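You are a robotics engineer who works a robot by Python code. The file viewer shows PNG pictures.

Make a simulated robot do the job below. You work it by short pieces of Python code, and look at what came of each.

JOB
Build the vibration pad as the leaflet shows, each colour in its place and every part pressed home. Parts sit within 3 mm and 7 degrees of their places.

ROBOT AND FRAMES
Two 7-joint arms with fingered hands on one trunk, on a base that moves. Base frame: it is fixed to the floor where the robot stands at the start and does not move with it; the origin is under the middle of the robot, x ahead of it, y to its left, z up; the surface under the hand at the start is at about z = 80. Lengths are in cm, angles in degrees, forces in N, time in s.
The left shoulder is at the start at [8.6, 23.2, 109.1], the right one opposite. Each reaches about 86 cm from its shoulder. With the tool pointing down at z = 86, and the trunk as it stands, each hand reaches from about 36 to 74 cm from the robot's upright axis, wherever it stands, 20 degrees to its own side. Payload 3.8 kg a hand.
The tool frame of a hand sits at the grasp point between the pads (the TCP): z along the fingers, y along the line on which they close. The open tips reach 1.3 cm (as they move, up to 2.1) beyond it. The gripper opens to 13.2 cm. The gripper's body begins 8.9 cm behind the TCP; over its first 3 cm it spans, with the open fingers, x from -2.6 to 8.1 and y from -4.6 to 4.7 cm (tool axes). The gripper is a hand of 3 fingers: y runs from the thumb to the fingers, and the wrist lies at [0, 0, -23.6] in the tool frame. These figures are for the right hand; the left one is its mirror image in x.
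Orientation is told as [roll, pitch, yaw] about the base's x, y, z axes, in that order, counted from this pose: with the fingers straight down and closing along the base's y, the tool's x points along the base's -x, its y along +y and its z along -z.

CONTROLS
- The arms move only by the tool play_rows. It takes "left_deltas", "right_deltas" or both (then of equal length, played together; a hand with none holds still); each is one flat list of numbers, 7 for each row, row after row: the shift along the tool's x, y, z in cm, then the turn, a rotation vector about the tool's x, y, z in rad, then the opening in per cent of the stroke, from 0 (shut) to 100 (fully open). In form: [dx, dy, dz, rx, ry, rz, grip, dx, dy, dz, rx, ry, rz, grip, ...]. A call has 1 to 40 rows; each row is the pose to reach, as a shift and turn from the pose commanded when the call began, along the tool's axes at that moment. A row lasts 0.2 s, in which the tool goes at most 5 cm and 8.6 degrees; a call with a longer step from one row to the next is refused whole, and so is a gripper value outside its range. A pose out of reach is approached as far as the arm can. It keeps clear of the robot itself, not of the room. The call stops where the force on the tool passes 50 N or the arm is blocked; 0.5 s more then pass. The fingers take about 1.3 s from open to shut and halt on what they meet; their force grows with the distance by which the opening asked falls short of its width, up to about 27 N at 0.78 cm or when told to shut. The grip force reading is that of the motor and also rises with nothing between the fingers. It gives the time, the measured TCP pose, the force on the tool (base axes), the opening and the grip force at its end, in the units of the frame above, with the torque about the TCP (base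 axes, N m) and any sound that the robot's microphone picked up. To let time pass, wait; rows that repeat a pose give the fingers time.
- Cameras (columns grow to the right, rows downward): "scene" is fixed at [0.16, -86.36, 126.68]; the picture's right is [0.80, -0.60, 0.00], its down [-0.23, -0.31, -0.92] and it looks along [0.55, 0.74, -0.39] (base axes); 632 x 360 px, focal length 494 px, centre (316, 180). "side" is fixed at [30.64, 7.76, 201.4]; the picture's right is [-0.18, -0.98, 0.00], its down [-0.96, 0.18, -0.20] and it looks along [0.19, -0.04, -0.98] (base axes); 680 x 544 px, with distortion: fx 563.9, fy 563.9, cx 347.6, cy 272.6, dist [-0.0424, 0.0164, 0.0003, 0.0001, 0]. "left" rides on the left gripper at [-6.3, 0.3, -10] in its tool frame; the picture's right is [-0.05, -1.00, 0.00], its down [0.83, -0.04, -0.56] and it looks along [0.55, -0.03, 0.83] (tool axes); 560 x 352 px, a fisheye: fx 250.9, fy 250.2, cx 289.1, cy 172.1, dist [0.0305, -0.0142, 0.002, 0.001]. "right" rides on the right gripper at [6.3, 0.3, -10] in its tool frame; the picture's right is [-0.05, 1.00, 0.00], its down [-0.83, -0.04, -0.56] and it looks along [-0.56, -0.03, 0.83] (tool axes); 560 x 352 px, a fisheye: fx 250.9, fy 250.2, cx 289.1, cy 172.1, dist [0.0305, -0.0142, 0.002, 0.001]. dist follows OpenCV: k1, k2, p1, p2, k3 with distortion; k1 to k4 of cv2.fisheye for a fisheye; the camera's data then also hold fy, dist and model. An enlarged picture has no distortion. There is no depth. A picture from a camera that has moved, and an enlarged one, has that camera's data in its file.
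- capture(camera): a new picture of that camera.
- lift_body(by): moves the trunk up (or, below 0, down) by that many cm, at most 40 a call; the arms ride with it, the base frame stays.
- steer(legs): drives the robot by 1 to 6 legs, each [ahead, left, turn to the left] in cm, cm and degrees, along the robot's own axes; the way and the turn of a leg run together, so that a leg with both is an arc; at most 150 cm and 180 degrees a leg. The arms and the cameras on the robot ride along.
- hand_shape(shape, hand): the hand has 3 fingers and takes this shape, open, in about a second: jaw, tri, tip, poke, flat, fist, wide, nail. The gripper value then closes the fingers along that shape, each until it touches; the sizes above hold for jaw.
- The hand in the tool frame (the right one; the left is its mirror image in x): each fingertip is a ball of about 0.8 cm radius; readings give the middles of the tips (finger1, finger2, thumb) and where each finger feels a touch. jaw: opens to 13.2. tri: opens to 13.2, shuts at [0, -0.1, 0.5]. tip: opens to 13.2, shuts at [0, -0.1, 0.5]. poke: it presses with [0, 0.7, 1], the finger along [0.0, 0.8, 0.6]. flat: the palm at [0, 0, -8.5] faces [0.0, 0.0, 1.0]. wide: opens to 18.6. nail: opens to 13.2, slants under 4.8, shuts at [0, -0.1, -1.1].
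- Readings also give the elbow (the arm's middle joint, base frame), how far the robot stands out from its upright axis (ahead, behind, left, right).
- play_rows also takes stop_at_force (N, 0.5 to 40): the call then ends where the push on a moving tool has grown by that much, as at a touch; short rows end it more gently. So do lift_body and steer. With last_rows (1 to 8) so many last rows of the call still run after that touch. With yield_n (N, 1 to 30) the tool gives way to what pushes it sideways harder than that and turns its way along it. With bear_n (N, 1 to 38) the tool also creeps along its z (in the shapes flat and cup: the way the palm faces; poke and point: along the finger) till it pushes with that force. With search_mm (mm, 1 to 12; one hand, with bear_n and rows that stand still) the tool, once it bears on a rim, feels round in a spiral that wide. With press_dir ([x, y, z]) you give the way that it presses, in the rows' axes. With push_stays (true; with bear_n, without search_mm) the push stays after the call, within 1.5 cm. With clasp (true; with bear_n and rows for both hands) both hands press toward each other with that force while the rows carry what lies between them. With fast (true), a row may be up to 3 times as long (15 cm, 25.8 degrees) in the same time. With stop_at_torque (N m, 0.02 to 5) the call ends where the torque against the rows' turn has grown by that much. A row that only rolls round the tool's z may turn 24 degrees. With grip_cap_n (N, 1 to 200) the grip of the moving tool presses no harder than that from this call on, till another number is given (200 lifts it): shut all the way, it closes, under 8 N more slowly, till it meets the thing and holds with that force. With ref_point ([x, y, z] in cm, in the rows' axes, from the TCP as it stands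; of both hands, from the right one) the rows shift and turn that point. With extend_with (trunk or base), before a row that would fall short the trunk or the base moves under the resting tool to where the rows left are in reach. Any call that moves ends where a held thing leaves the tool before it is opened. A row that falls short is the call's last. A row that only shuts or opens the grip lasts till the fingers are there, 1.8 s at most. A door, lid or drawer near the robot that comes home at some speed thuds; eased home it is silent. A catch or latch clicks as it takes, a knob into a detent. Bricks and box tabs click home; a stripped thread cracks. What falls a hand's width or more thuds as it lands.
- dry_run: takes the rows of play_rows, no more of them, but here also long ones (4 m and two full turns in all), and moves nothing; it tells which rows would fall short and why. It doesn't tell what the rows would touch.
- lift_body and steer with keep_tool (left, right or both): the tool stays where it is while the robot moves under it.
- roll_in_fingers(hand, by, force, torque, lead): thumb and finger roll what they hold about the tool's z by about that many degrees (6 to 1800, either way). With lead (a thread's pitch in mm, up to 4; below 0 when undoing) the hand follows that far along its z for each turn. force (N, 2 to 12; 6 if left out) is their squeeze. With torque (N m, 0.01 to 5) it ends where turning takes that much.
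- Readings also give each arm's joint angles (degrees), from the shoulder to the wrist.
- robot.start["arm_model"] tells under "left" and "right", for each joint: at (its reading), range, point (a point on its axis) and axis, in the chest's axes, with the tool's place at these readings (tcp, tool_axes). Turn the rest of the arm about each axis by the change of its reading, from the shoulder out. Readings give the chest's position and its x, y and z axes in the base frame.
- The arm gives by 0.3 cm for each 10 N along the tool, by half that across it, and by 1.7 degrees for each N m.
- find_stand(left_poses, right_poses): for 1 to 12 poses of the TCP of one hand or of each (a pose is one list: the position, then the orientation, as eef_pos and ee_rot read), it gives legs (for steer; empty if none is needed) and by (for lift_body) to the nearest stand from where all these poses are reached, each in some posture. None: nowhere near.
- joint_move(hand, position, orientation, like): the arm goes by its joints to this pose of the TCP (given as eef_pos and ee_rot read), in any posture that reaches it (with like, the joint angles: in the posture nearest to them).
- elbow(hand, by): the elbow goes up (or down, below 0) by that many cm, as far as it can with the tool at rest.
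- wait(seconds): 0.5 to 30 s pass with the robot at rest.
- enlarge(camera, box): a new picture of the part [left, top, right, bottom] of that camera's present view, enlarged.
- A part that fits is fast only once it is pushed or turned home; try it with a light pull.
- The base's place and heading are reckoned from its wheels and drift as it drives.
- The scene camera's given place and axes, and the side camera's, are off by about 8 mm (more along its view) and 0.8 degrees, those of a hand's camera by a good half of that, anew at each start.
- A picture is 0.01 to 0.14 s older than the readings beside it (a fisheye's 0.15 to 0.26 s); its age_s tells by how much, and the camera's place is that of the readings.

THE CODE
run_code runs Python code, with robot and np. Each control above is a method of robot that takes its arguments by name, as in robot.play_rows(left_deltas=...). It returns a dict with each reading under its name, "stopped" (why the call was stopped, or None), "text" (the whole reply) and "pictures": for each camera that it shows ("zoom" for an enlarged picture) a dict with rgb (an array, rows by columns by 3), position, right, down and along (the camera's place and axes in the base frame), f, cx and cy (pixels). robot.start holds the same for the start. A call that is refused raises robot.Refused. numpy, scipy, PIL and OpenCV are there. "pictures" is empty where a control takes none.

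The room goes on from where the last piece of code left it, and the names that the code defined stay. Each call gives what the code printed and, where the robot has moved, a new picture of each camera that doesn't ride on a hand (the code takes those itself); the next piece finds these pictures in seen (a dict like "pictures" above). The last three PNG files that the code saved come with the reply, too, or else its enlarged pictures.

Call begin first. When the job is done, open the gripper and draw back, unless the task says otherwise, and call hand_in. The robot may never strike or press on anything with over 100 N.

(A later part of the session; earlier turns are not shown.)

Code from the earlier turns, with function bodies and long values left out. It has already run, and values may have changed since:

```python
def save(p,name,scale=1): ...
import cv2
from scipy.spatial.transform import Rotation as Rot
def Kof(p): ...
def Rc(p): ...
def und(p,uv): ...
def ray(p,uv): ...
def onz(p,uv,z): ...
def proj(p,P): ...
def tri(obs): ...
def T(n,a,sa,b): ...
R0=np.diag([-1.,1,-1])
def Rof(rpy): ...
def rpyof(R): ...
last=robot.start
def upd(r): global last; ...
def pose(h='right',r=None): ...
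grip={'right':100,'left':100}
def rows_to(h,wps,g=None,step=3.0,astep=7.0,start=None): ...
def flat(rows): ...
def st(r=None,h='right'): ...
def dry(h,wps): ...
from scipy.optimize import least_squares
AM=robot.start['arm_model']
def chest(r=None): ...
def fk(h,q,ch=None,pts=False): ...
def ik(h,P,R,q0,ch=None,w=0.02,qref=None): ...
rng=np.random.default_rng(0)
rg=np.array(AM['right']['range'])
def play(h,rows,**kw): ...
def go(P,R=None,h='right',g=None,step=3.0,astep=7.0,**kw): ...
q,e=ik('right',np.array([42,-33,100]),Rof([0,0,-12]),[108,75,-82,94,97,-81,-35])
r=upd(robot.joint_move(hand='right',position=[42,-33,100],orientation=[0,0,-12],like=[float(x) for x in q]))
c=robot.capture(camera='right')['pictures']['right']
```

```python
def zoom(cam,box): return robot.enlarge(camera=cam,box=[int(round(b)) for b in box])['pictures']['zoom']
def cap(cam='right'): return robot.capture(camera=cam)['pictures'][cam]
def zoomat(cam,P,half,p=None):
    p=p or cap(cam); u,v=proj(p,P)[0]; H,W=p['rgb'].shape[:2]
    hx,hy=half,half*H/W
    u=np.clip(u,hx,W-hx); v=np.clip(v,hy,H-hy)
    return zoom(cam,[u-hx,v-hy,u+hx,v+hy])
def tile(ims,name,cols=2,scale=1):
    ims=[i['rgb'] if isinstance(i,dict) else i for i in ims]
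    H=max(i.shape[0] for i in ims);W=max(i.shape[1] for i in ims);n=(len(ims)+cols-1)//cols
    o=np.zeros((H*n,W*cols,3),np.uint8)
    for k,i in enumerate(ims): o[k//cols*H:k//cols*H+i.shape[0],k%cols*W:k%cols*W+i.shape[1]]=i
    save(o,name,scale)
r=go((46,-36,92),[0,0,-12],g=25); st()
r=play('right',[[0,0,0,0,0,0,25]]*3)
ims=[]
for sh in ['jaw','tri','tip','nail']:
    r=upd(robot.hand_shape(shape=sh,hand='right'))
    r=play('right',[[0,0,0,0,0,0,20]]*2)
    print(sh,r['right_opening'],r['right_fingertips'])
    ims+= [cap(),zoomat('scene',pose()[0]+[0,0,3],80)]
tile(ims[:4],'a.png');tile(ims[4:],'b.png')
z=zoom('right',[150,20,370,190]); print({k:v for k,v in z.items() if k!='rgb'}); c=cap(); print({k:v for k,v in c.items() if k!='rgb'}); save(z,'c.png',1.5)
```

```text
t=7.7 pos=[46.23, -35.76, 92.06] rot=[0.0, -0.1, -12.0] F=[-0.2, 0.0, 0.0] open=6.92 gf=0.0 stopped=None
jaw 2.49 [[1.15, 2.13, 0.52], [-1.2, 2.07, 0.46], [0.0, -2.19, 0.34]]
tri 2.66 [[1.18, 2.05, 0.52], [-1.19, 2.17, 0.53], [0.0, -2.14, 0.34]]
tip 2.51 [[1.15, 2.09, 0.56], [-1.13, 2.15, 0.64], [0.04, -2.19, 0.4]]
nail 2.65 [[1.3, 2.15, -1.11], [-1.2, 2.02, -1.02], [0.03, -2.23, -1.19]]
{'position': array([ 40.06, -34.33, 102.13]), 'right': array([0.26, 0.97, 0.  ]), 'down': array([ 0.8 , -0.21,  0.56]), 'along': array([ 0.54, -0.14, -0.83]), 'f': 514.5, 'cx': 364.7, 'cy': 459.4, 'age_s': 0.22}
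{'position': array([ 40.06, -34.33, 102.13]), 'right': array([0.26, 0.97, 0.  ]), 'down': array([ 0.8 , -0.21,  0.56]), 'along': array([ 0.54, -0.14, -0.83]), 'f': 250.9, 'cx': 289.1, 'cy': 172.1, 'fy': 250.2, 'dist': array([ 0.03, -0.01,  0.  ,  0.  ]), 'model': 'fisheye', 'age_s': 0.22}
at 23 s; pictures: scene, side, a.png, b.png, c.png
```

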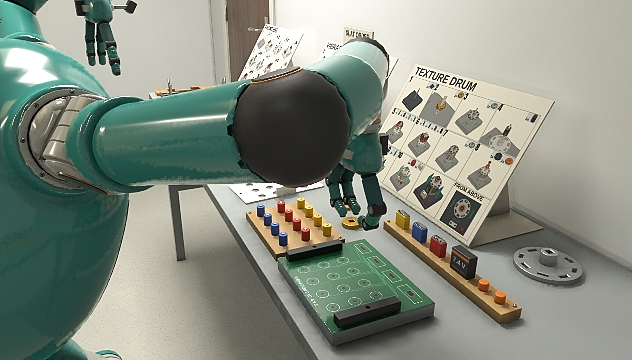

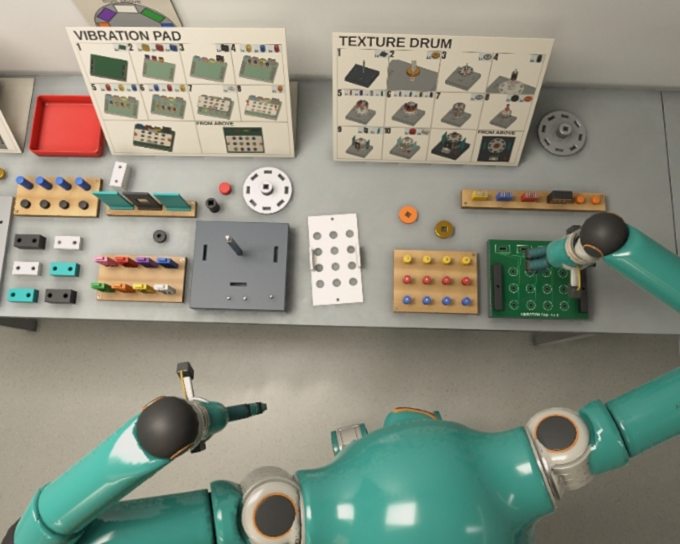

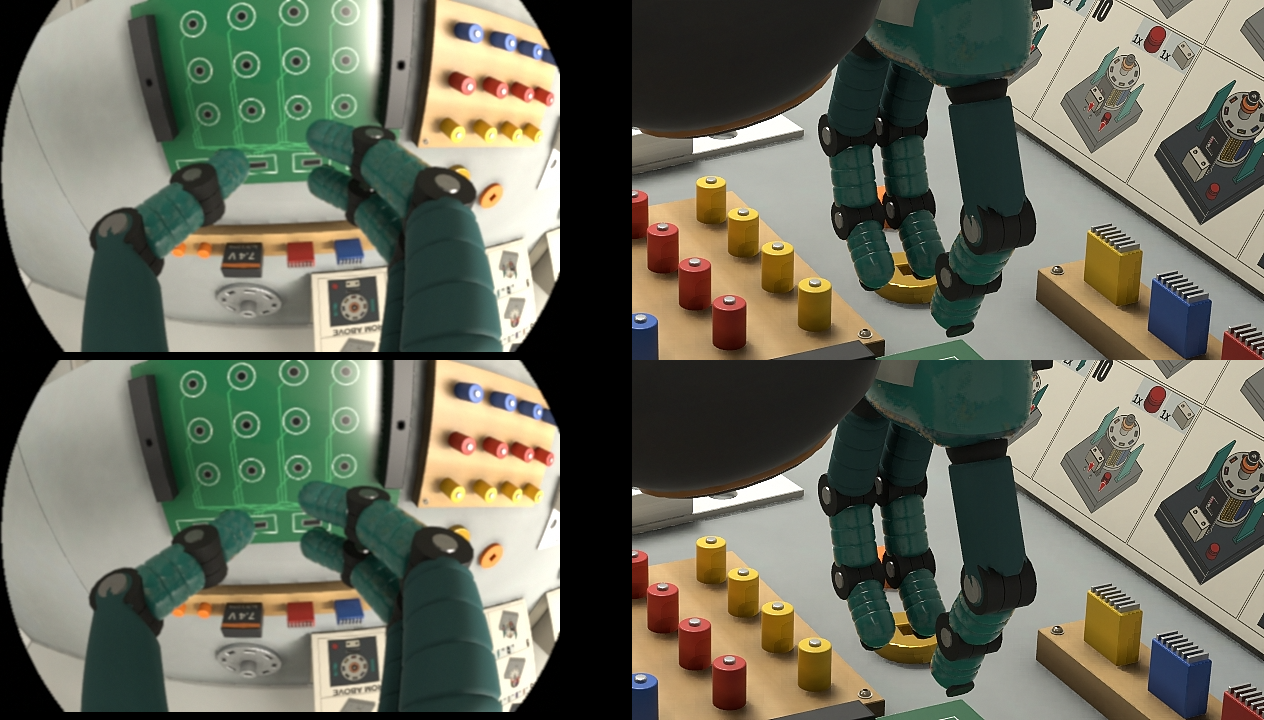

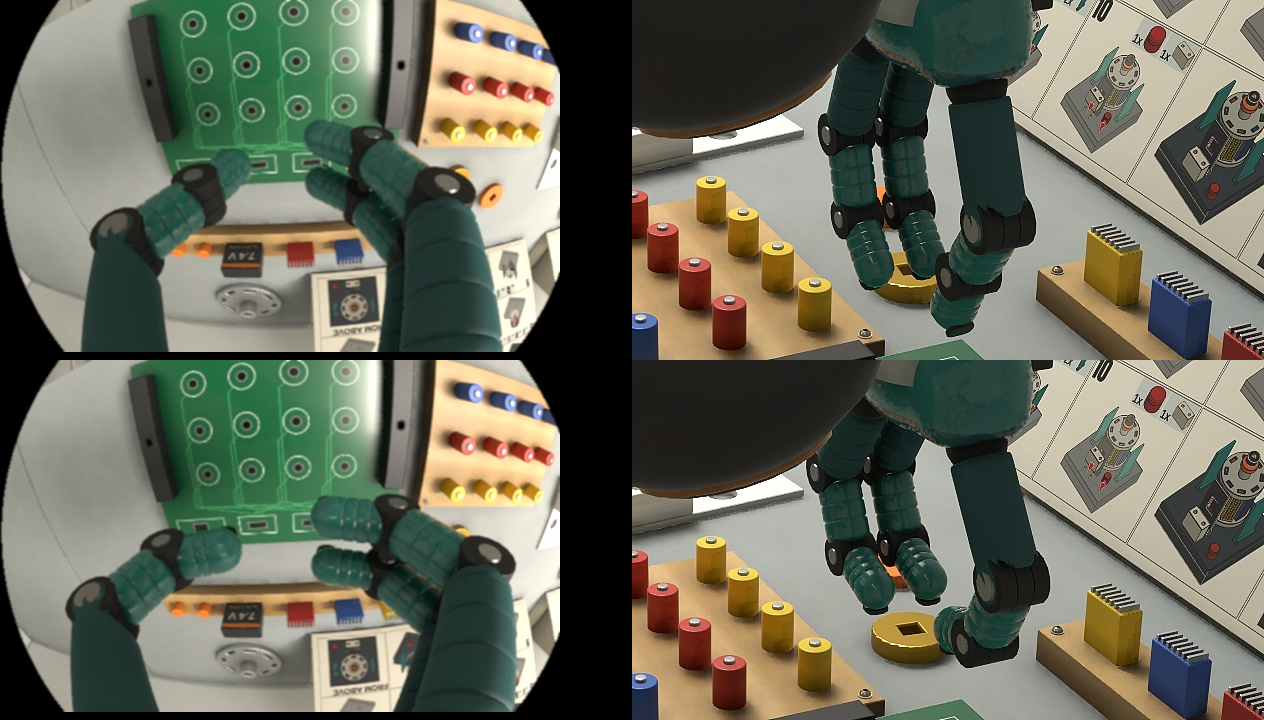

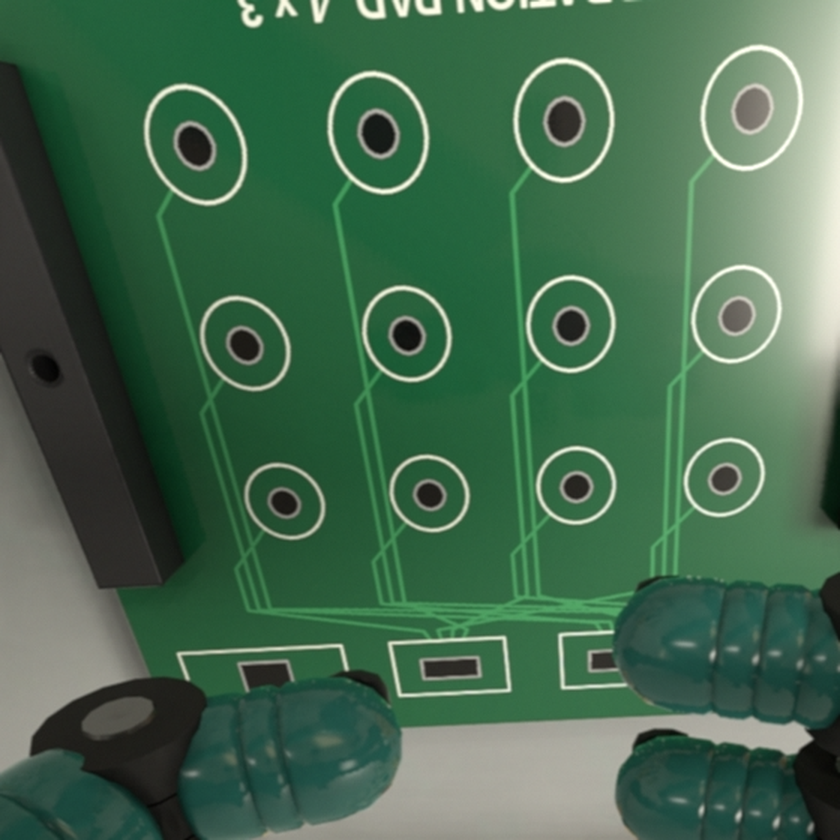

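```python
r=upd(robot.hand_shape(shape='jaw',hand='right')); grip['right']=100
def hold(n=2,h='right',**kw): return play(h,[[0,0,0,0,0,0,grip[h]]]*n,**kw)
views=[]
def shot(pts,margin=12,h='right'):
    c=cap(h); uv=proj(c,pts); H,W=c['rgb'].shape[:2]
    b=[max(40,uv[:,0].min()-margin),max(0,uv[:,1].min()-margin),min(W-40,uv[:,0].max()+margin),min(H,uv[:,1].max()+margin)]
    z=zoom(h,b); z['tcp']=pose(h); z['q']=last[h+'_joint angles']; return z
th=np.radians(-12.1)
U=np.array([np.cos(th),np.sin(th),0]);V=np.array([-np.sin(th),np.cos(th),0]);Z=np.array([0,0,1.])
C0=np.array([42.7,-36.15,81.85])
grid=np.array([C0+U*3.6*(1-i)+V*3.6*(1.5-j) for i in range(3) for j in range(4)])
for yaw,dz,du,dv in [(-12,0,0,0),(-57,0,0,0),(-102,0,0,0),(-102,6,2,2),(-12,6,2,0),(33,0,0,0),(78,0,0,0),(78,6,2,-2),(78,-3,2,0)]:
    P=C0+U*(1+du)+V*dv+Z*(10+dz)
    r=go(P,[0,0,yaw]); r=upd(robot.wait(seconds=0.6)); st(); print(P,r['right_joint angles'])
    views.append(shot(grid,25))
tile(views,'a.png',3,0.8)
```

```text
t=25.4 pos=[43.67, -36.38, 91.87] rot=[-0.2, 0.0, -12.0] F=[-0.4, 0.1, -0.2] open=13.18 gf=0.1 stopped=None
[ 43.68 -36.36  91.85] [76.3, 111.5, -42.5, 127.2, 108.6, -84.7, -36.1]
t=27.7 pos=[43.49, -36.48, 91.62] rot=[-0.2, 0.1, -57.1] F=[0.6, 0.4, 0.4] open=13.18 gf=0.1 stopped=None
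[ 43.68 -36.36  91.85] [74.4, 111.9, -41.1, 127.3, 108.8, -84.2, 8.8]
t=30.0 pos=[43.65, -36.25, 92.12] rot=[0.4, 0.2, -102.0] F=[-0.2, -0.3, 0.2] open=13.18 gf=0.1 stopped=None
[ 43.68 -36.36  91.85] [73.0, 112.3, -39.1, 127.4, 109.3, -84.0, 53.7]
t=31.7 pos=[46.06, -34.54, 97.65] rot=[-0.4, -0.1, -101.9] F=[-0.1, 0.0, 1.4] open=13.18 gf=0.1 stopped=None
[ 46.05 -34.82  97.85] [85.8, 102.2, -37.6, 119.8, 111.1, -100.1, 58.1]
t=35.2 pos=[45.82, -37.01, 97.91] rot=[0.1, -0.1, -12.1] F=[0.2, -0.7, 0.5] open=13.18 gf=0.2 stopped=None
[ 45.63 -36.78  97.85] [78.4, 107.1, -32.5, 118.3, 112.2, -97.9, -37.7]
t=37.5 pos=[43.74, -36.26, 91.87] rot=[0.0, 0.1, 33.2] F=[0.0, 0.0, 0.8] open=13.18 gf=0.0 stopped=None
[ 43.68 -36.36  91.85] [70.4, 112.2, -36.7, 127.0, 109.3, -84.1, -81.7]
t=39.9 pos=[43.57, -36.49, 91.78] rot=[0.1, 0.1, 77.8] F=[-0.2, 0.4, -0.4] open=13.18 gf=0.1 stopped=None
[ 43.68 -36.36  91.85] [69.8, 112.5, -36.3, 127.0, 109.4, -83.8, -126.6]
t=41.5 pos=[44.79, -38.7, 97.84] rot=[0.0, 0.0, 78.2] F=[-1.1, 0.7, -0.2] open=13.18 gf=0.1 stopped=None
[ 45.21 -38.73  97.85] [73.8, 112.8, -31.5, 118.5, 114.3, -93.9, -132.5]
t=43.6 pos=[45.93, -36.71, 88.93] rot=[0.1, 0.0, 77.8] F=[0.5, 0.1, -0.2] open=13.18 gf=0.1 stopped=None
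[ 45.63 -36.78  88.85] [66.9, 106.2, -36.2, 123.3, 103.6, -84.3, -126.2]
at 44 s; pictures: scene, side, a.png
```

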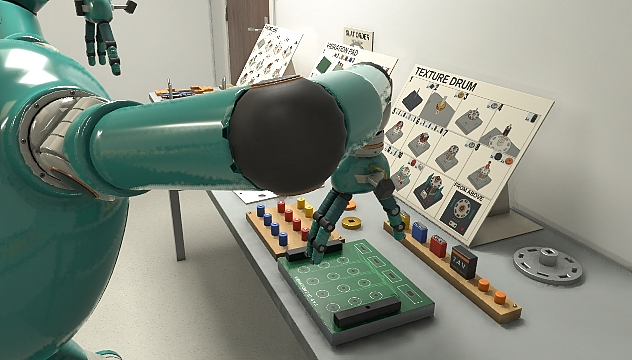

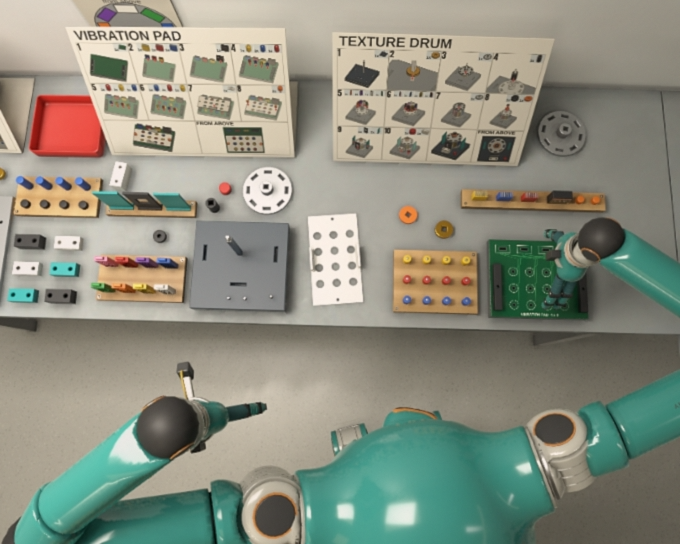

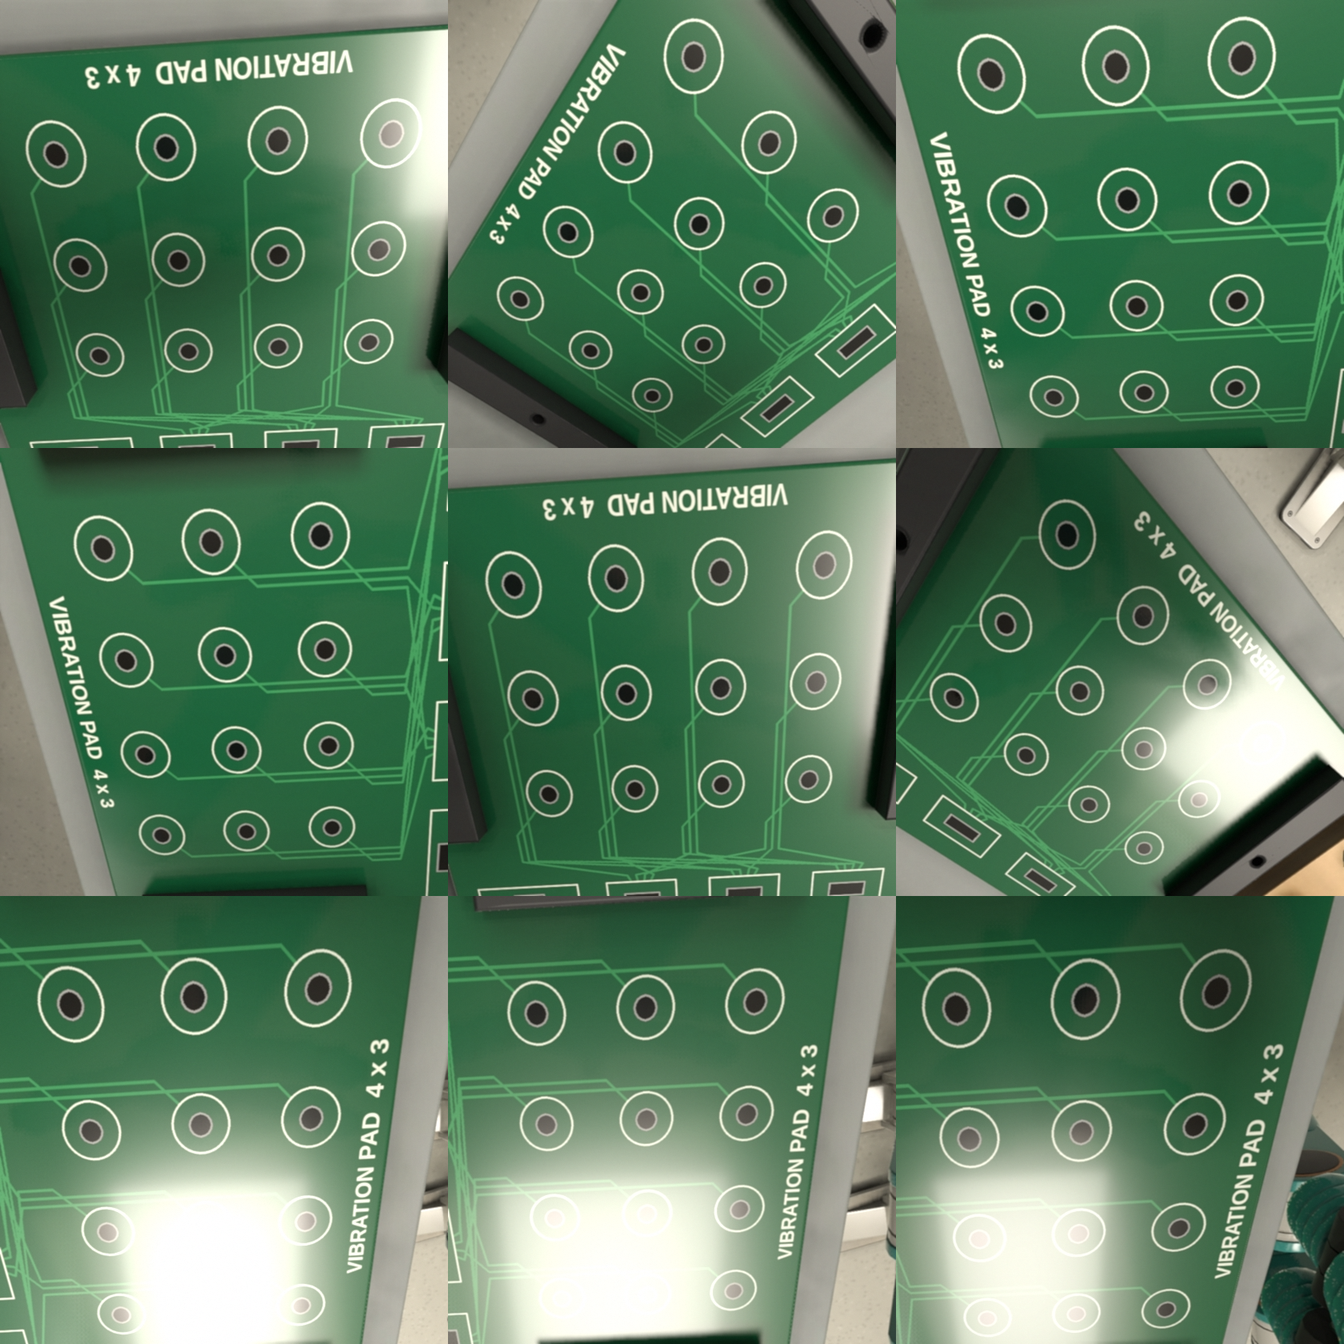

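```python
def ortho(p,C,half,res=0.02,A=None,B=None):
    # top view, image up = U, image right = -V
    A=-V if A is None else A; B=-U if B is None else B
    hx,hy=(half,half) if np.isscalar(half) else half
    nx,ny=int(2*hx/res)+1,int(2*hy/res)+1
    xs=(np.arange(nx)-nx//2)*res; ys=(np.arange(ny)-ny//2)*res
    P=C+xs[None,:,None]*A+ys[:,None,None]*B
    uv=proj(p,P.reshape(-1,3)).reshape(ny,nx,2).astype(np.float32)-PIXOFF
    return cv2.remap(p['rgb'],uv[...,0],uv[...,1],cv2.INTER_CUBIC),P
PIXOFF=0.5
def subpix(m):
    y,x=np.unravel_index(m.argmax(),m.shape)
    if 0<x<m.shape[1]-1 and 0<y<m.shape[0]-1:
        dx=0.5*(m[y,x-1]-m[y,x+1])/(m[y,x-1]-2*m[y,x]+m[y,x+1]);dy=0.5*(m[y-1,x]-m[y+1,x])/(m[y-1,x]-2*m[y,x]+m[y+1,x])
    else: dx=dy=0
    return x+dx,y+dy,m[y,x]
def find_ring(p,P,srch=1.2,rad=0.92):
    res=0.02
    im,PP=ortho(p,P,1.2+srch,res); g=im[...,0].astype(np.float32); g=g-cv2.GaussianBlur(g,(0,0),8)
    n=60; yy,xx=np.mgrid[-n:n+1,-n:n+1]*res; rr=np.hypot(xx,yy)
    t=np.exp(-((rr-rad)/0.06)**2).astype(np.float32); t-=cv2.GaussianBlur(t,(0,0),8)
    m=cv2.matchTemplate(g,t,cv2.TM_CCOEFF_NORMED); x,y,s=subpix(m)
    Q=P+(-V)*((x+n-im.shape[1]//2)*res)+(-U)*((y+n-im.shape[0]//2)*res)
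    return Q,s
save(ortho(views[2],C0,9)[0],'a.png')
for rad in (0.85,0.88,0.91,0.94,0.97): print(rad,find_ring(views[2],grid[5],rad=rad))
```

```text
0.85 (array([ 43.29, -33.85,  81.85]), np.float32(0.16348758))
0.88 (array([ 43.13, -33.65,  81.85]), np.float32(0.1676147))
0.91 (array([ 43.15, -33.69,  81.85]), np.float32(0.17289217))
0.94 (array([ 43.14, -33.73,  81.85]), np.float32(0.21054141))
0.97 (array([ 43.09, -33.81,  81.85]), np.float32(0.44592088))
at 44 s; pictures: a.png
```

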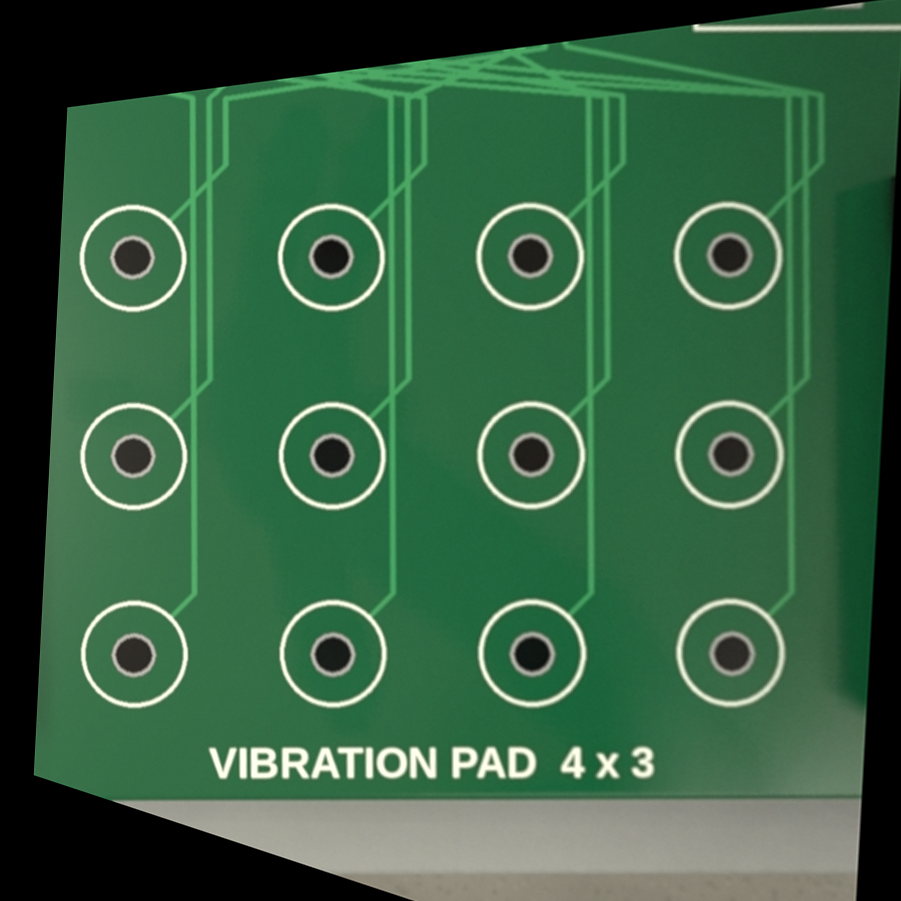

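```python
C0=np.array([42.7,-36.15,83.5])
def bgrid(C,th,p): 
    U=np.array([np.cos(th),np.sin(th),0]);V=np.array([-np.sin(th),np.cos(th),0])
    return np.array([C+U*p*(1-i)+V*p*(1.5-j) for i in range(3) for j in range(4)])
grid=bgrid(C0,th,3.6)
obs=[]
for k,v in enumerate(views):
    res=[find_ring(v,g,srch=1.6,rad=0.95) for g in grid]
    print(k,[round(float(s),2) for _,s in res], np.mean([q-g for (q,s),g in zip(res,grid) if s>0.5] or [np.zeros(3)],0))
    obs.append([(i,proj(v,q)[0]) for i,(q,s) in enumerate(res) if s>0.5])
```

```text
0 [0.82, 0.83, 0.85, 0.86, 0.78, 0.81, 0.82, 0.85, 0.71, 0.78, 0.81, 0.82] [-0.17 -0.01  0.  ]
1 [0.84, 0.86, 0.88, 0.89, 0.83, 0.85, 0.87, 0.88, 0.82, 0.85, 0.87, 0.89] [-0.23  0.42  0.  ]
2 [0.83, 0.85, 0.86, 0.88, 0.84, 0.86, 0.88, 0.89, 0.86, 0.86, 0.88, 0.9] [0.2  0.84 0.  ]
3 [0.8, 0.82, 0.84, 0.86, 0.82, 0.82, 0.84, 0.87, 0.84, 0.84, 0.87, 0.88] [-0.02  0.71  0.  ]
4 [0.81, 0.83, 0.84, 0.85, 0.79, 0.8, 0.81, 0.83, 0.76, 0.78, 0.81, 0.81] [-0.11 -0.14  0.  ]
5 [0.87, 0.87, 0.87, 0.87, 0.74, 0.83, 0.84, 0.84, 0.14, 0.78, 0.83, 0.81] [ 0.24 -0.24  0.  ]
6 [0.71, 0.74, 0.86, 0.84, 0.16, 0.1, 0.84, 0.83, 0.68, 0.7, 0.85, 0.82] [ 0.84 -0.1   0.  ]
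7 [0.19, 0.63, 0.81, 0.79, 0.14, 0.54, 0.79, 0.79, 0.79, 0.78, 0.79, 0.77] [ 0.8  -0.16  0.  ]
8 [0.57, 0.76, 0.87, 0.85, 0.77, 0.75, 0.84, 0.83, 0.89, 0.87, 0.85, 0.83] [ 0.86 -0.15  0.  ]
at 44 s; pictures: none, as the robot has not moved
```

```python
def camT(v):  # nominal camera in tool frame
    p,R=v['tcp']; return R.T@(np.array(v['position'])-p), R.T@Rc(v)
for v in views[:3]: print(camT(v)[0],camT(v)[1].T.ravel().round(4).tolist())
tc0=np.mean([camT(v)[0] for v in views],0); Rc0=Rot.from_matrix([camT(v)[1] for v in views]).mean().as_matrix()
def setcam(v,p,R,dt,dr):
    w=dict(v); Rw=R@Rot.from_rotvec(dr).as_matrix()@Rc0
    w['position']=p+R@(tc0+dt); w['right'],w['down'],w['along']=Rw.T; return w
def resid(x,out=False):
    dt,dr,C,t,pit=x[:3],x[3:6],x[6:9],x[9],x[10]; G=bgrid(C,t,pit); R=[];E=[]
    for k,v in enumerate(views):
        e=x[11+6*k:17+6*k]; p,Rt=v['tcp']
        w=setcam(v,p+e[:3],Rot.from_rotvec(e[3:]).as_matrix()@Rt,dt,dr)
        idx=[i for i,_ in obs[k]]; uv=np.array([u for _,u in obs[k]])
        d=(proj(w,G[idx])-uv).ravel(); E.append(d.std()); R+= [d/0.3,e[:3]/0.08,e[3:]/np.radians(0.15)]
    if out: return E
    return np.concatenate(R+[dt/0.6,dr/np.radians(0.6)])
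x0=np.r_[np.zeros(6),C0,th,3.6,np.zeros(6*len(views))]
s=least_squares(resid,x0); x=s.x
cov=np.linalg.inv(s.jac.T@s.jac); sd=np.sqrt(np.diag(cov))
print('dt',x[:3],sd[:3],'dr',np.degrees(x[3:6]),np.degrees(sd[3:6])); print('C',x[6:9],sd[6:9],'th',np.degrees(x[9]),'pitch',x[10],sd[10]); print(np.array(resid(x,True)))
e=x[11:].reshape(-1,6); print(np.c_[e[:,:3],np.degrees(e[:,3:])])
print(np.array([v['tcp'][0] for v in views])+e[:,:3])
```

```text
[ 6.21  0.39 -9.93] [-0.0513, 0.9987, 0.0016, -0.8321, -0.0418, -0.5531, -0.5523, -0.0297, 0.8331]
[  6.3    0.45 -10.13] [-0.0536, 0.9986, -0.0001, -0.8303, -0.0446, -0.5556, -0.5548, -0.0297, 0.8315]
[  6.25   0.46 -10.05] [-0.0524, 0.9986, 0.0017, -0.8306, -0.0427, -0.5552, -0.5544, -0.0305, 0.8317]
dt [-0.55  0.36 -0.05] [0.06 0.07 0.6 ] dr [-0.29  0.34 -0.08] [0.07 0.07 0.54]
C [ 43.1  -35.81  83.62] [0.03 0.03 0.62] th -11.845823653669196 pitch 3.606307057853058 0.028302667331453195
[0.22 0.15 0.17 0.15 0.16 0.2  0.23 0.24 0.15]
[[ 0.04  0.02 -0.05 -0.08 -0.07 -0.04]
 [ 0.08  0.08  0.06  0.02 -0.04 -0.09]
 [-0.09 -0.03 -0.07 -0.06  0.16 -0.05]
 [ 0.03 -0.05  0.03 -0.02  0.01 -0.09]
 [-0.04 -0.    0.03 -0.03  0.06  0.14]
 [-0.1  -0.07 -0.09 -0.04  0.06 -0.01]
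 [ 0.    0.05  0.02 -0.02  0.11  0.07]
 [ 0.07  0.02 -0.01 -0.03  0.12  0.07]
 [ 0.01 -0.01  0.07 -0.01  0.01 -0.  ]]
[[ 43.71 -36.36  91.82]
 [ 43.57 -36.4   91.68]
 [ 43.56 -36.28  92.05]
 [ 46.09 -34.59  97.68]
 [ 45.78 -37.01  97.94]
 [ 43.64 -36.33  91.78]
 [ 43.57 -36.44  91.8 ]
 [ 44.86 -38.68  97.83]
 [ 45.94 -36.72  89.  ]]
at 44 s; pictures: none, as the robot has not moved
```

```python
tcN=np.array([6.3,0.3,-10.]); 
print(tc0)
def tcp_from_cam(v,tc=None):
    R=Rc(v)@Rc0.T; return np.array(v['position'])-R@(tc0 if tc is None else tc),R
for v in views: v['tcp_read']=v['tcp']; v['tcp']=tcp_from_cam(v)
s=least_squares(resid,x0); x=s.x
print('dt',x[:3],'dr',np.degrees(x[3:6])); print('C',x[6:9],'th',np.degrees(x[9]),'pitch',x[10]); print(np.array(resid(x,True)))
e=x[11:].reshape(-1,6); print(np.c_[e[:,:3],np.degrees(e[:,3:])])
print(np.array([np.r_[v['tcp'][0],rpyof(v['tcp'][1])] for v in views]))
print(repr(views[0]['position'].tolist()),views[0]['right'].tolist())
for i in range(4):
    r=upd(robot.wait(seconds=0.5)); c=cap(); print(r['right_eef_pos'],r['right_ee_rot'],tcp_from_cam(c)[0],rpyof(tcp_from_cam(c)[1]))
for i in range(4):
    r=hold(2); c=cap(); print(r['right_eef_pos'],r['right_ee_rot'],tcp_from_cam(c)[0],rpyof(tcp_from_cam(c)[1]))
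```

```text
[  6.25   0.35 -10.03]
dt [-0.63  0.38 -0.02] dr [-0.3   0.34  0.25]
C [ 43.15 -35.82  83.8 ] th -12.180870143690267 pitch 3.5683420849414857
[0.22 0.15 0.17 0.15 0.17 0.2  0.23 0.23 0.15]
[[ 0.05 -0.01  0.08 -0.07 -0.14 -0.09]
 [ 0.05  0.01 -0.02  0.01 -0.01 -0.01]
 [-0.12 -0.01 -0.08 -0.05  0.14 -0.04]
 [ 0.02  0.05 -0.02  0.07 -0.02 -0.03]
 [ 0.01  0.08 -0.   -0.01  0.01  0.02]
 [ 0.09 -0.04  0.04 -0.06 -0.01  0.05]
 [-0.02 -0.05 -0.02 -0.09  0.1   0.05]
 [ 0.04 -0.    0.04 -0.    0.12  0.08]
 [-0.12 -0.02 -0.01  0.01  0.04 -0.04]]
[[  43.69  -36.35   91.76   -0.25    0.13  -11.95]
 [  43.55  -36.39   91.73   -0.17    0.05  -57.19]
 [  43.74  -36.27   92.14    0.33    0.18 -102.02]
 [  46.11  -34.68   97.66   -0.46   -0.2  -101.97]
 [  45.76  -37.13   97.9     0.16   -0.05  -11.98]
 [  43.56  -36.32   91.76    0.04    0.07   33.14]
 [  43.63  -36.42   91.84    0.13    0.03   77.82]
 [  44.84  -38.68   97.74    0.06    0.08   78.2 ]
 [  46.06  -36.75   89.06    0.05    0.02   77.84]]
[37.68, -34.67, 101.8] [0.2578, 0.9662, -0.005]
[45.93, -36.71, 88.94] [0.1, 0.0, 77.8] [ 46.06 -36.75  89.07] [ 0.05  0.02 77.84]
[45.93, -36.72, 88.94] [0.1, 0.0, 77.8] [ 46.06 -36.75  89.07] [ 0.05  0.03 77.84]
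[45.93, -36.72, 88.94] [0.1, 0.0, 77.8] [ 46.06 -36.75  89.07] [ 0.05  0.03 77.84]
[45.93, -36.72, 88.94] [0.1, 0.0, 77.8] [ 46.06 -36.75  89.07] [ 0.05  0.03 77.84]
[45.93, -36.72, 88.94] [0.1, 0.0, 77.8] [ 46.06 -36.75  89.07] [ 0.05  0.03 77.84]
[45.93, -36.72, 88.94] [0.1, 0.0, 77.8] [ 46.06 -36.75  89.07] [ 0.05  0.03 77.84]
[45.93, -36.72, 88.94] [0.1, 0.0, 77.8] [ 46.06 -36.75  89.07] [ 0.05  0.03 77.84]
[45.93, -36.72, 88.94] [0.1, 0.0, 77.8] [ 46.06 -36.75  89.07] [ 0.05  0.03 77.84]
at 48 s; pictures: scene, side
```

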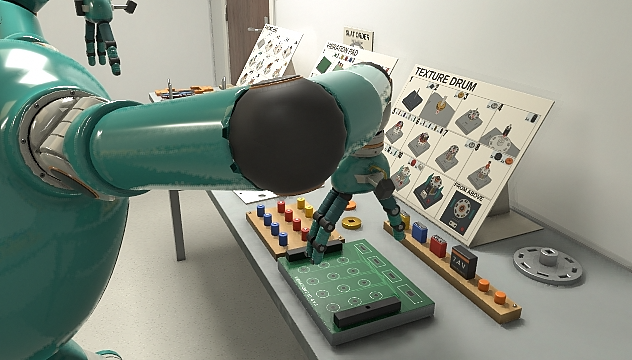

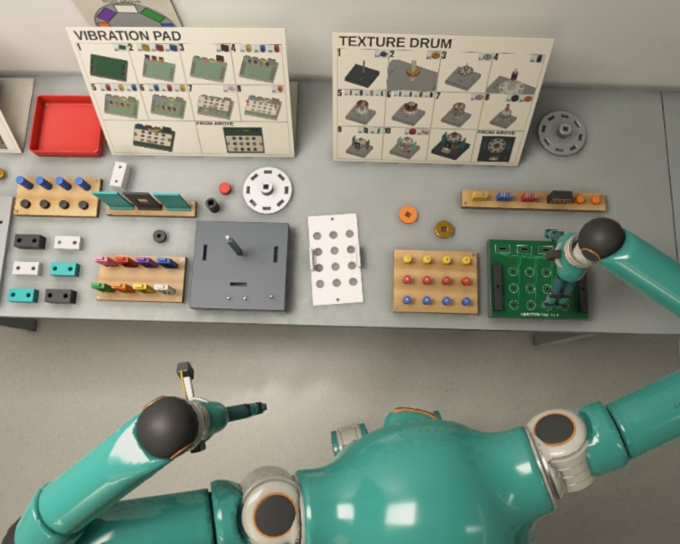

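```python
def avgpose(a,b): return (a[0]+b[0])/2, Rot.from_matrix([a[1],b[1]]).mean().as_matrix()
for v in views: v['tcp_cam']=v['tcp']; v['tcp']=avgpose(v['tcp_read'],v['tcp_cam'])
def meas(c=None): return avgpose(pose(),tcp_from_cam(c or cap()))
cmd=meas()
def go(P,R=None,g=None,step=3.0,astep=7.0,via=(),settle=0,**kw):
    global cmd
    if g is not None: grip['right']=g
    R=cmd[1] if R is None else (Rof(R) if np.ndim(R)==1 else R)
    rows=rows_to('right',list(via)+[(P,R)],step=step,astep=astep,start=cmd)
    rows+=[rows[-1]]*settle
    r=play('right',rows,**kw)
    if r['stopped'] or 'bear_n' in kw or 'short' in r['text']:
        cmd=meas(); 
        if 'short' in r['text']: print('SHORT',r['text'])
    else: cmd=(np.array(P,float),R)
    return r
def shot(pts,margin=12,h='right'):
    c=cap(h); uv=proj(c,pts); H,W=c['rgb'].shape[:2]
    b=[max(40,uv[:,0].min()-margin),max(0,uv[:,1].min()-margin),min(W-40,uv[:,0].max()+margin),min(H,uv[:,1].max()+margin)]
    z=zoom(h,b); z['tcp_read']=pose(h); z['tcp_cam']=tcp_from_cam(z); z['tcp']=avgpose(z['tcp_read'],z['tcp_cam']); z['cmd']=cmd; z['q']=last[h+'_joint angles']; return z
C0=np.array([43.12,-35.82,83.7]); grid=bgrid(C0,th,3.6)
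go(C0+Z*12,[0,0,-12])
n0=len(views)
for (du,dv,dz),rpy in [((8,0,11),[0,0,-102]),((-3,0,11),[0,0,-102]),((0,7,10),[0,0,-102]),((0,-6,12),[0,0,-102]),((0,0,11),[20,0,-102]),((0,0,11),[-15,0,-102]),((0,0,11),[0,18,-102]),((0,0,11),[0,-18,-102]),((0,0,7),[0,0,-102])]:
    R=Rof([0,0,rpy[2]])@Rot.from_euler('xy',rpy[:2],degrees=True).as_matrix()
    r=go(C0+U*du+V*dv+Z*dz,R,settle=2); r=upd(robot.wait(seconds=0.5)); v=shot(grid,30); views.append(v)
    print(v['tcp'][0]-cmd[0],np.degrees(Rot.from_matrix(v['tcp'][1]@cmd[1].T).as_rotvec()),r['right_joint angles'])
tile(views[n0:],'a.png',3,0.6)
```

```text
[-0.05 -0.23 -0.15] [-0.14 -0.09  0.1 ] [79.5, 96.8, -36.8, 109.9, 102.8, -99.2, 50.1]
[-0.28 -0.22 -0.01] [-0.1  -0.08  0.07] [76.0, 120.3, -38.4, 133.1, 116.1, -83.1, 53.6]
[ 0.2  -0.32 -0.23] [-0.12 -0.09  0.08] [83.1, 94.6, -36.4, 128.7, 106.5, -97.8, 71.3]
[-0.1  -0.32 -0.09] [-0.16 -0.08  0.1 ] [73.5, 126.0, -43.1, 122.6, 117.6, -81.5, 37.4]
[ 0.29 -0.19 -0.09] [-0.06 -0.22 -0.03] [76.3, 95.5, -34.4, 109.8, 117.3, -111.1, 54.5]
[ 0.05 -0.21 -0.12] [-0.11 -0.43  0.11] [71.1, 128.0, -36.6, 139.1, 105.9, -66.6, 56.8]
[ 0.06 -0.12 -0.02] [-0.04 -0.33  0.1 ] [75.1, 126.2, -49.1, 123.2, 130.9, -68.0, 31.1]
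[-0.06 -0.29 -0.22] [-0.04 -0.19  0.19] [81.9, 93.8, -35.5, 129.4, 99.9, -114.9, 70.4]
[-0.03 -0.1  -0.25] [-0.21 -0.19  0.14] [66.9, 112.5, -35.4, 129.4, 107.7, -81.3, 55.1]
at 70 s; pictures: scene, side, a.png
```

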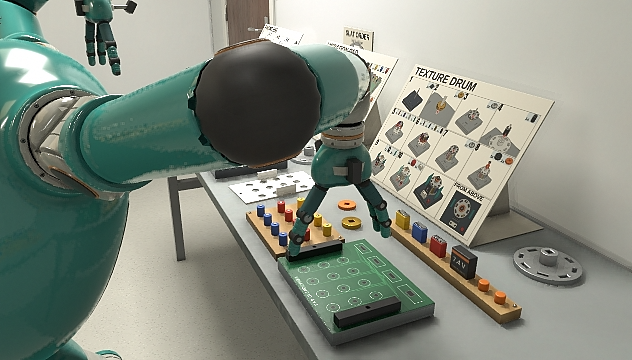

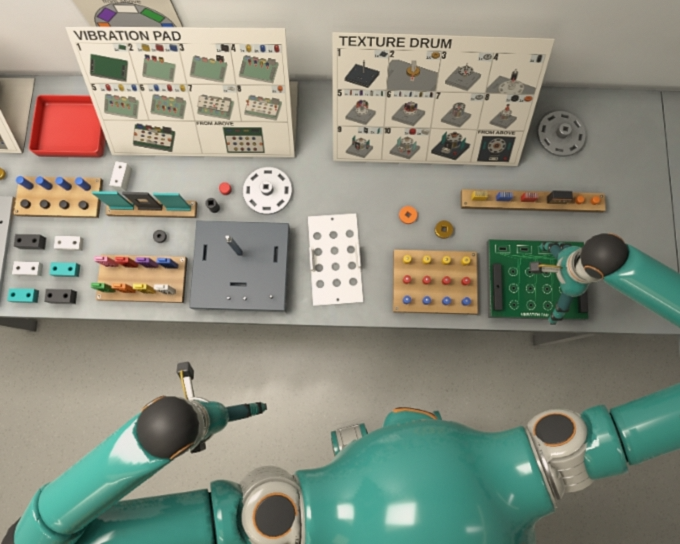

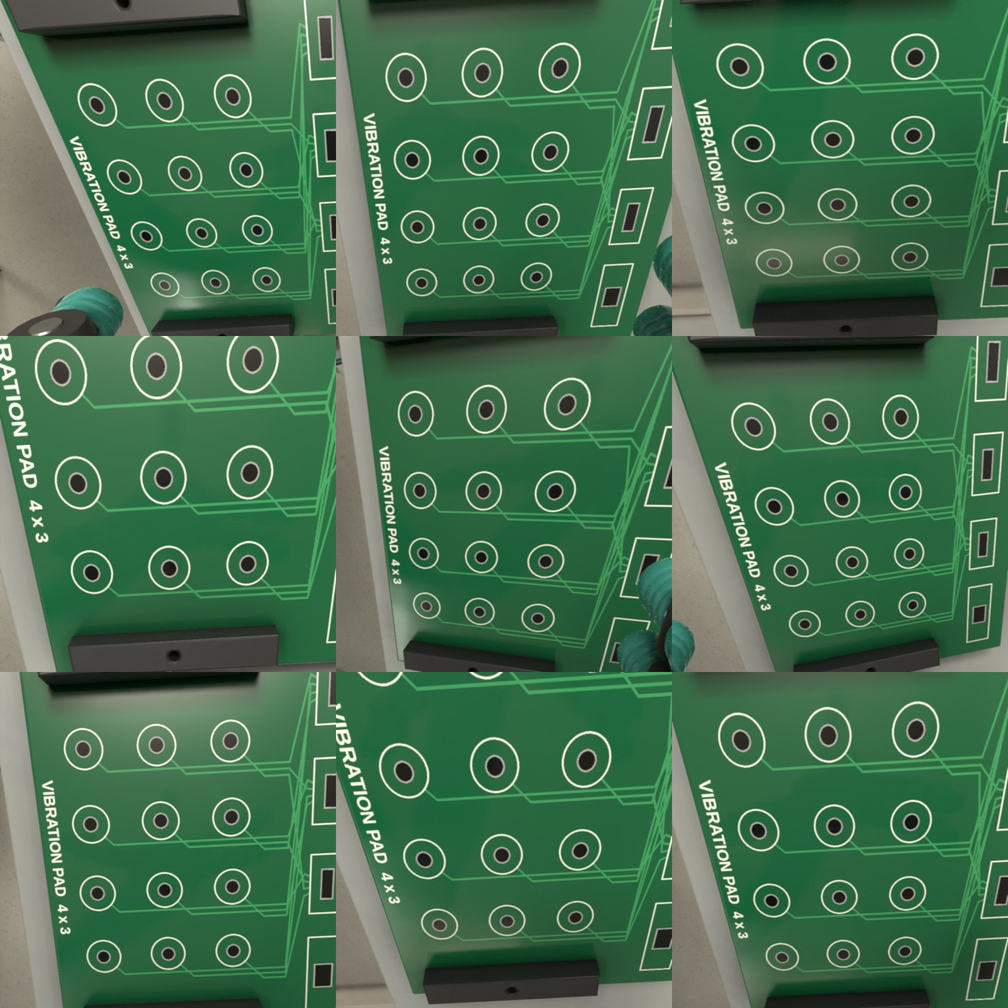

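```python
DT,DR=x[:3].copy(),x[3:6].copy()
def fix(v): return setcam(v,*v['tcp'],DT,DR)
for v in views[n0:]:
    w=fix(v); res=[find_ring(w,g,srch=0.8,rad=0.95) for g in grid]
    obs.append([(i,proj(w,q)[0]) for i,(q,s) in enumerate(res) if s>0.72])
x0=np.r_[DT,DR,C0,th,3.6,np.zeros(6*len(views))]
s=least_squares(resid,x0); x=s.x
cov=np.linalg.inv(s.jac.T@s.jac); sd=np.sqrt(np.diag(cov))
print('dt',x[:3],sd[:3],'dr',np.degrees(x[3:6]),np.degrees(sd[3:6])); print('C',x[6:9],sd[6:9],'th',np.degrees(x[9]),np.degrees(sd[9]),'pitch',x[10],sd[10]); print(np.array(resid(x,True)))
e=x[11:].reshape(-1,6); print(np.c_[e[:,:3],np.degrees(e[:,3:])])
for k in range(n0,len(views)): print(views[k]['tcp'][0]+e[k,:3]-views[k]['cmd'][0])
```

```text
dt [-0.57  0.41  1.13] [0.04 0.04 0.14] dr [-0.3   0.31  0.4 ] [0.06 0.06 0.24]
C [ 43.11 -35.8   82.52] [0.02 0.02 0.15] th -12.306971663294863 0.2450597566616377 pitch 3.5925355745707908 0.01812218129215643
[0.22 0.15 0.17 0.15 0.17 0.2  0.23 0.24 0.15 0.11 0.15 0.14 0.1  0.13 0.15 0.15 0.09 0.1 ]
[[ 0.03  0.    0.02 -0.08 -0.09 -0.04]
 [ 0.04  0.04  0.02  0.02 -0.01 -0.03]
 [-0.13 -0.02 -0.07 -0.04  0.16 -0.02]
 [ 0.01 -0.    0.01  0.04 -0.   -0.03]
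 [-0.03  0.02  0.03 -0.03  0.05  0.1 ]
 [-0.   -0.05 -0.02 -0.06  0.04  0.05]
 [-0.01  0.01 -0.   -0.07  0.11  0.09]
 [ 0.05  0.01  0.02 -0.03  0.12  0.1 ]
 [-0.05 -0.01  0.02 -0.02  0.03  0.  ]
 [ 0.04 -0.05 -0.01 -0.    0.02 -0.06]
 [ 0.02 -0.05 -0.07 -0.03 -0.03  0.01]
 [-0.    0.01  0.07 -0.05  0.01 -0.03]
 [-0.02 -0.02  0.03 -0.01  0.03 -0.04]
 [ 0.01 -0.02 -0.03 -0.03 -0.02  0.02]
 [ 0.05  0.05 -0.03  0.03 -0.04 -0.04]
 [-0.02  0.06 -0.06  0.    0.05 -0.03]
 [ 0.03 -0.02  0.01 -0.04 -0.03 -0.01]
 [-0.02  0.06  0.07 -0.    0.   -0.02]]
[-0.02 -0.28 -0.16]
[-0.26 -0.26 -0.08]
[ 0.2  -0.31 -0.16]
[-0.11 -0.34 -0.07]
[ 0.3  -0.22 -0.12]
[ 0.1  -0.16 -0.15]
[ 0.04 -0.06 -0.07]
[-0.03 -0.31 -0.21]
[-0.05 -0.04 -0.17]
at 70 s; pictures: none, as the robot has not moved
```

```python
DT,DR=x[:3].copy(),x[3:6].copy(); DT[2]+=0.03
C0=x[6:9].copy(); C0[2]-=0.06; th=np.radians(-12.25)
U=np.array([np.cos(th),np.sin(th),0]);V=np.array([-np.sin(th),np.cos(th),0])
grid=bgrid(C0,th,3.6); YAW=-102.25
def B(u,v,z=0): return C0+U*u+V*v+Z*z
def toB(P): d=np.array(P)-C0; return np.stack([d@U,d@V,d@Z],-1)
def locate(v,pts=None,verbose=False,thr=0.7):
    w=fix(v); pts=grid if pts is None else pts; H,W=v['rgb'].shape[:2]
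    O=[]
    for g in pts:
        uv=proj(w,g)[0]
        if not(5<uv[0]<W-5 and 5<uv[1]<H-5): continue
        q,s=find_ring(w,g,srch=0.5,rad=0.95)
        if s>thr: O.append((g,proj(w,q)[0]))
    if not O: v['n']=0; return v['tcp']
    G=np.array([g for g,_ in O]);uv=np.array([u for _,u in O]); p,R=v['tcp']
    def f(e):
        w=setcam(v,p+e[:3],Rot.from_rotvec(e[3:]).as_matrix()@R,DT,DR)
        return np.r_[(proj(w,G)-uv).ravel()/0.3,e[:3]/0.08,e[3:]/np.radians(0.1)]
    s=least_squares(f,np.zeros(6)); e=s.x
    if verbose: print('locate n',len(O),'corr',e[:3],np.degrees(e[3:]),'rms',(s.fun[:-6].std()*0.3).round(2))
    v['tcp0']=v['tcp']; v['tcp']=(p+e[:3],Rot.from_rotvec(e[3:]).as_matrix()@R); v['n']=len(O)
    return v['tcp']
def gridlines(im,cu,cv,res,step=1.0):
    im=im.copy(); H,W=im.shape[:2]
    for v in np.arange(np.ceil((cv-W//2*res)/step)*step,cv+W//2*res,step):
        x=int(round(W//2-(v-cv)/res)); cv2.line(im,(x,0),(x,8),(255,0,255),1); cv2.putText(im,f'{v:g}',(x-8,22),0,0.4,(255,0,255),1)
    for u in np.arange(np.ceil((cu-H//2*res)/step)*step,cu+H//2*res,step):
        y=int(round(H//2-(u-cu)/res)); cv2.line(im,(0,y),(8,y),(255,0,255),1); cv2.putText(im,f'{u:g}',(10,y+4),0,0.4,(255,0,255),1)
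    return im
def top(v,u,vv,z,half,res=0.02): return gridlines(ortho(fix(v),B(u,vv,z),half,res)[0],u,vv,res)
r=go(B(5,0,12),[0,0,YAW],settle=2); upd(robot.wait(seconds=0.5))
vA=shot([B(11,11),B(11,-11),B(-6,11),B(-6,-11)],5); locate(vA,verbose=True)
save(top(vA,2,0,0,(12,10)),'a.png')
save(top(vA,2,0,1.5,(12,10)),'b.png')
```

```text
locate n 12 corr [0.02 0.01 0.05] [-0.    0.04  0.08] rms 0.12
at 71 s; pictures: scene, side, a.png, b.png
```

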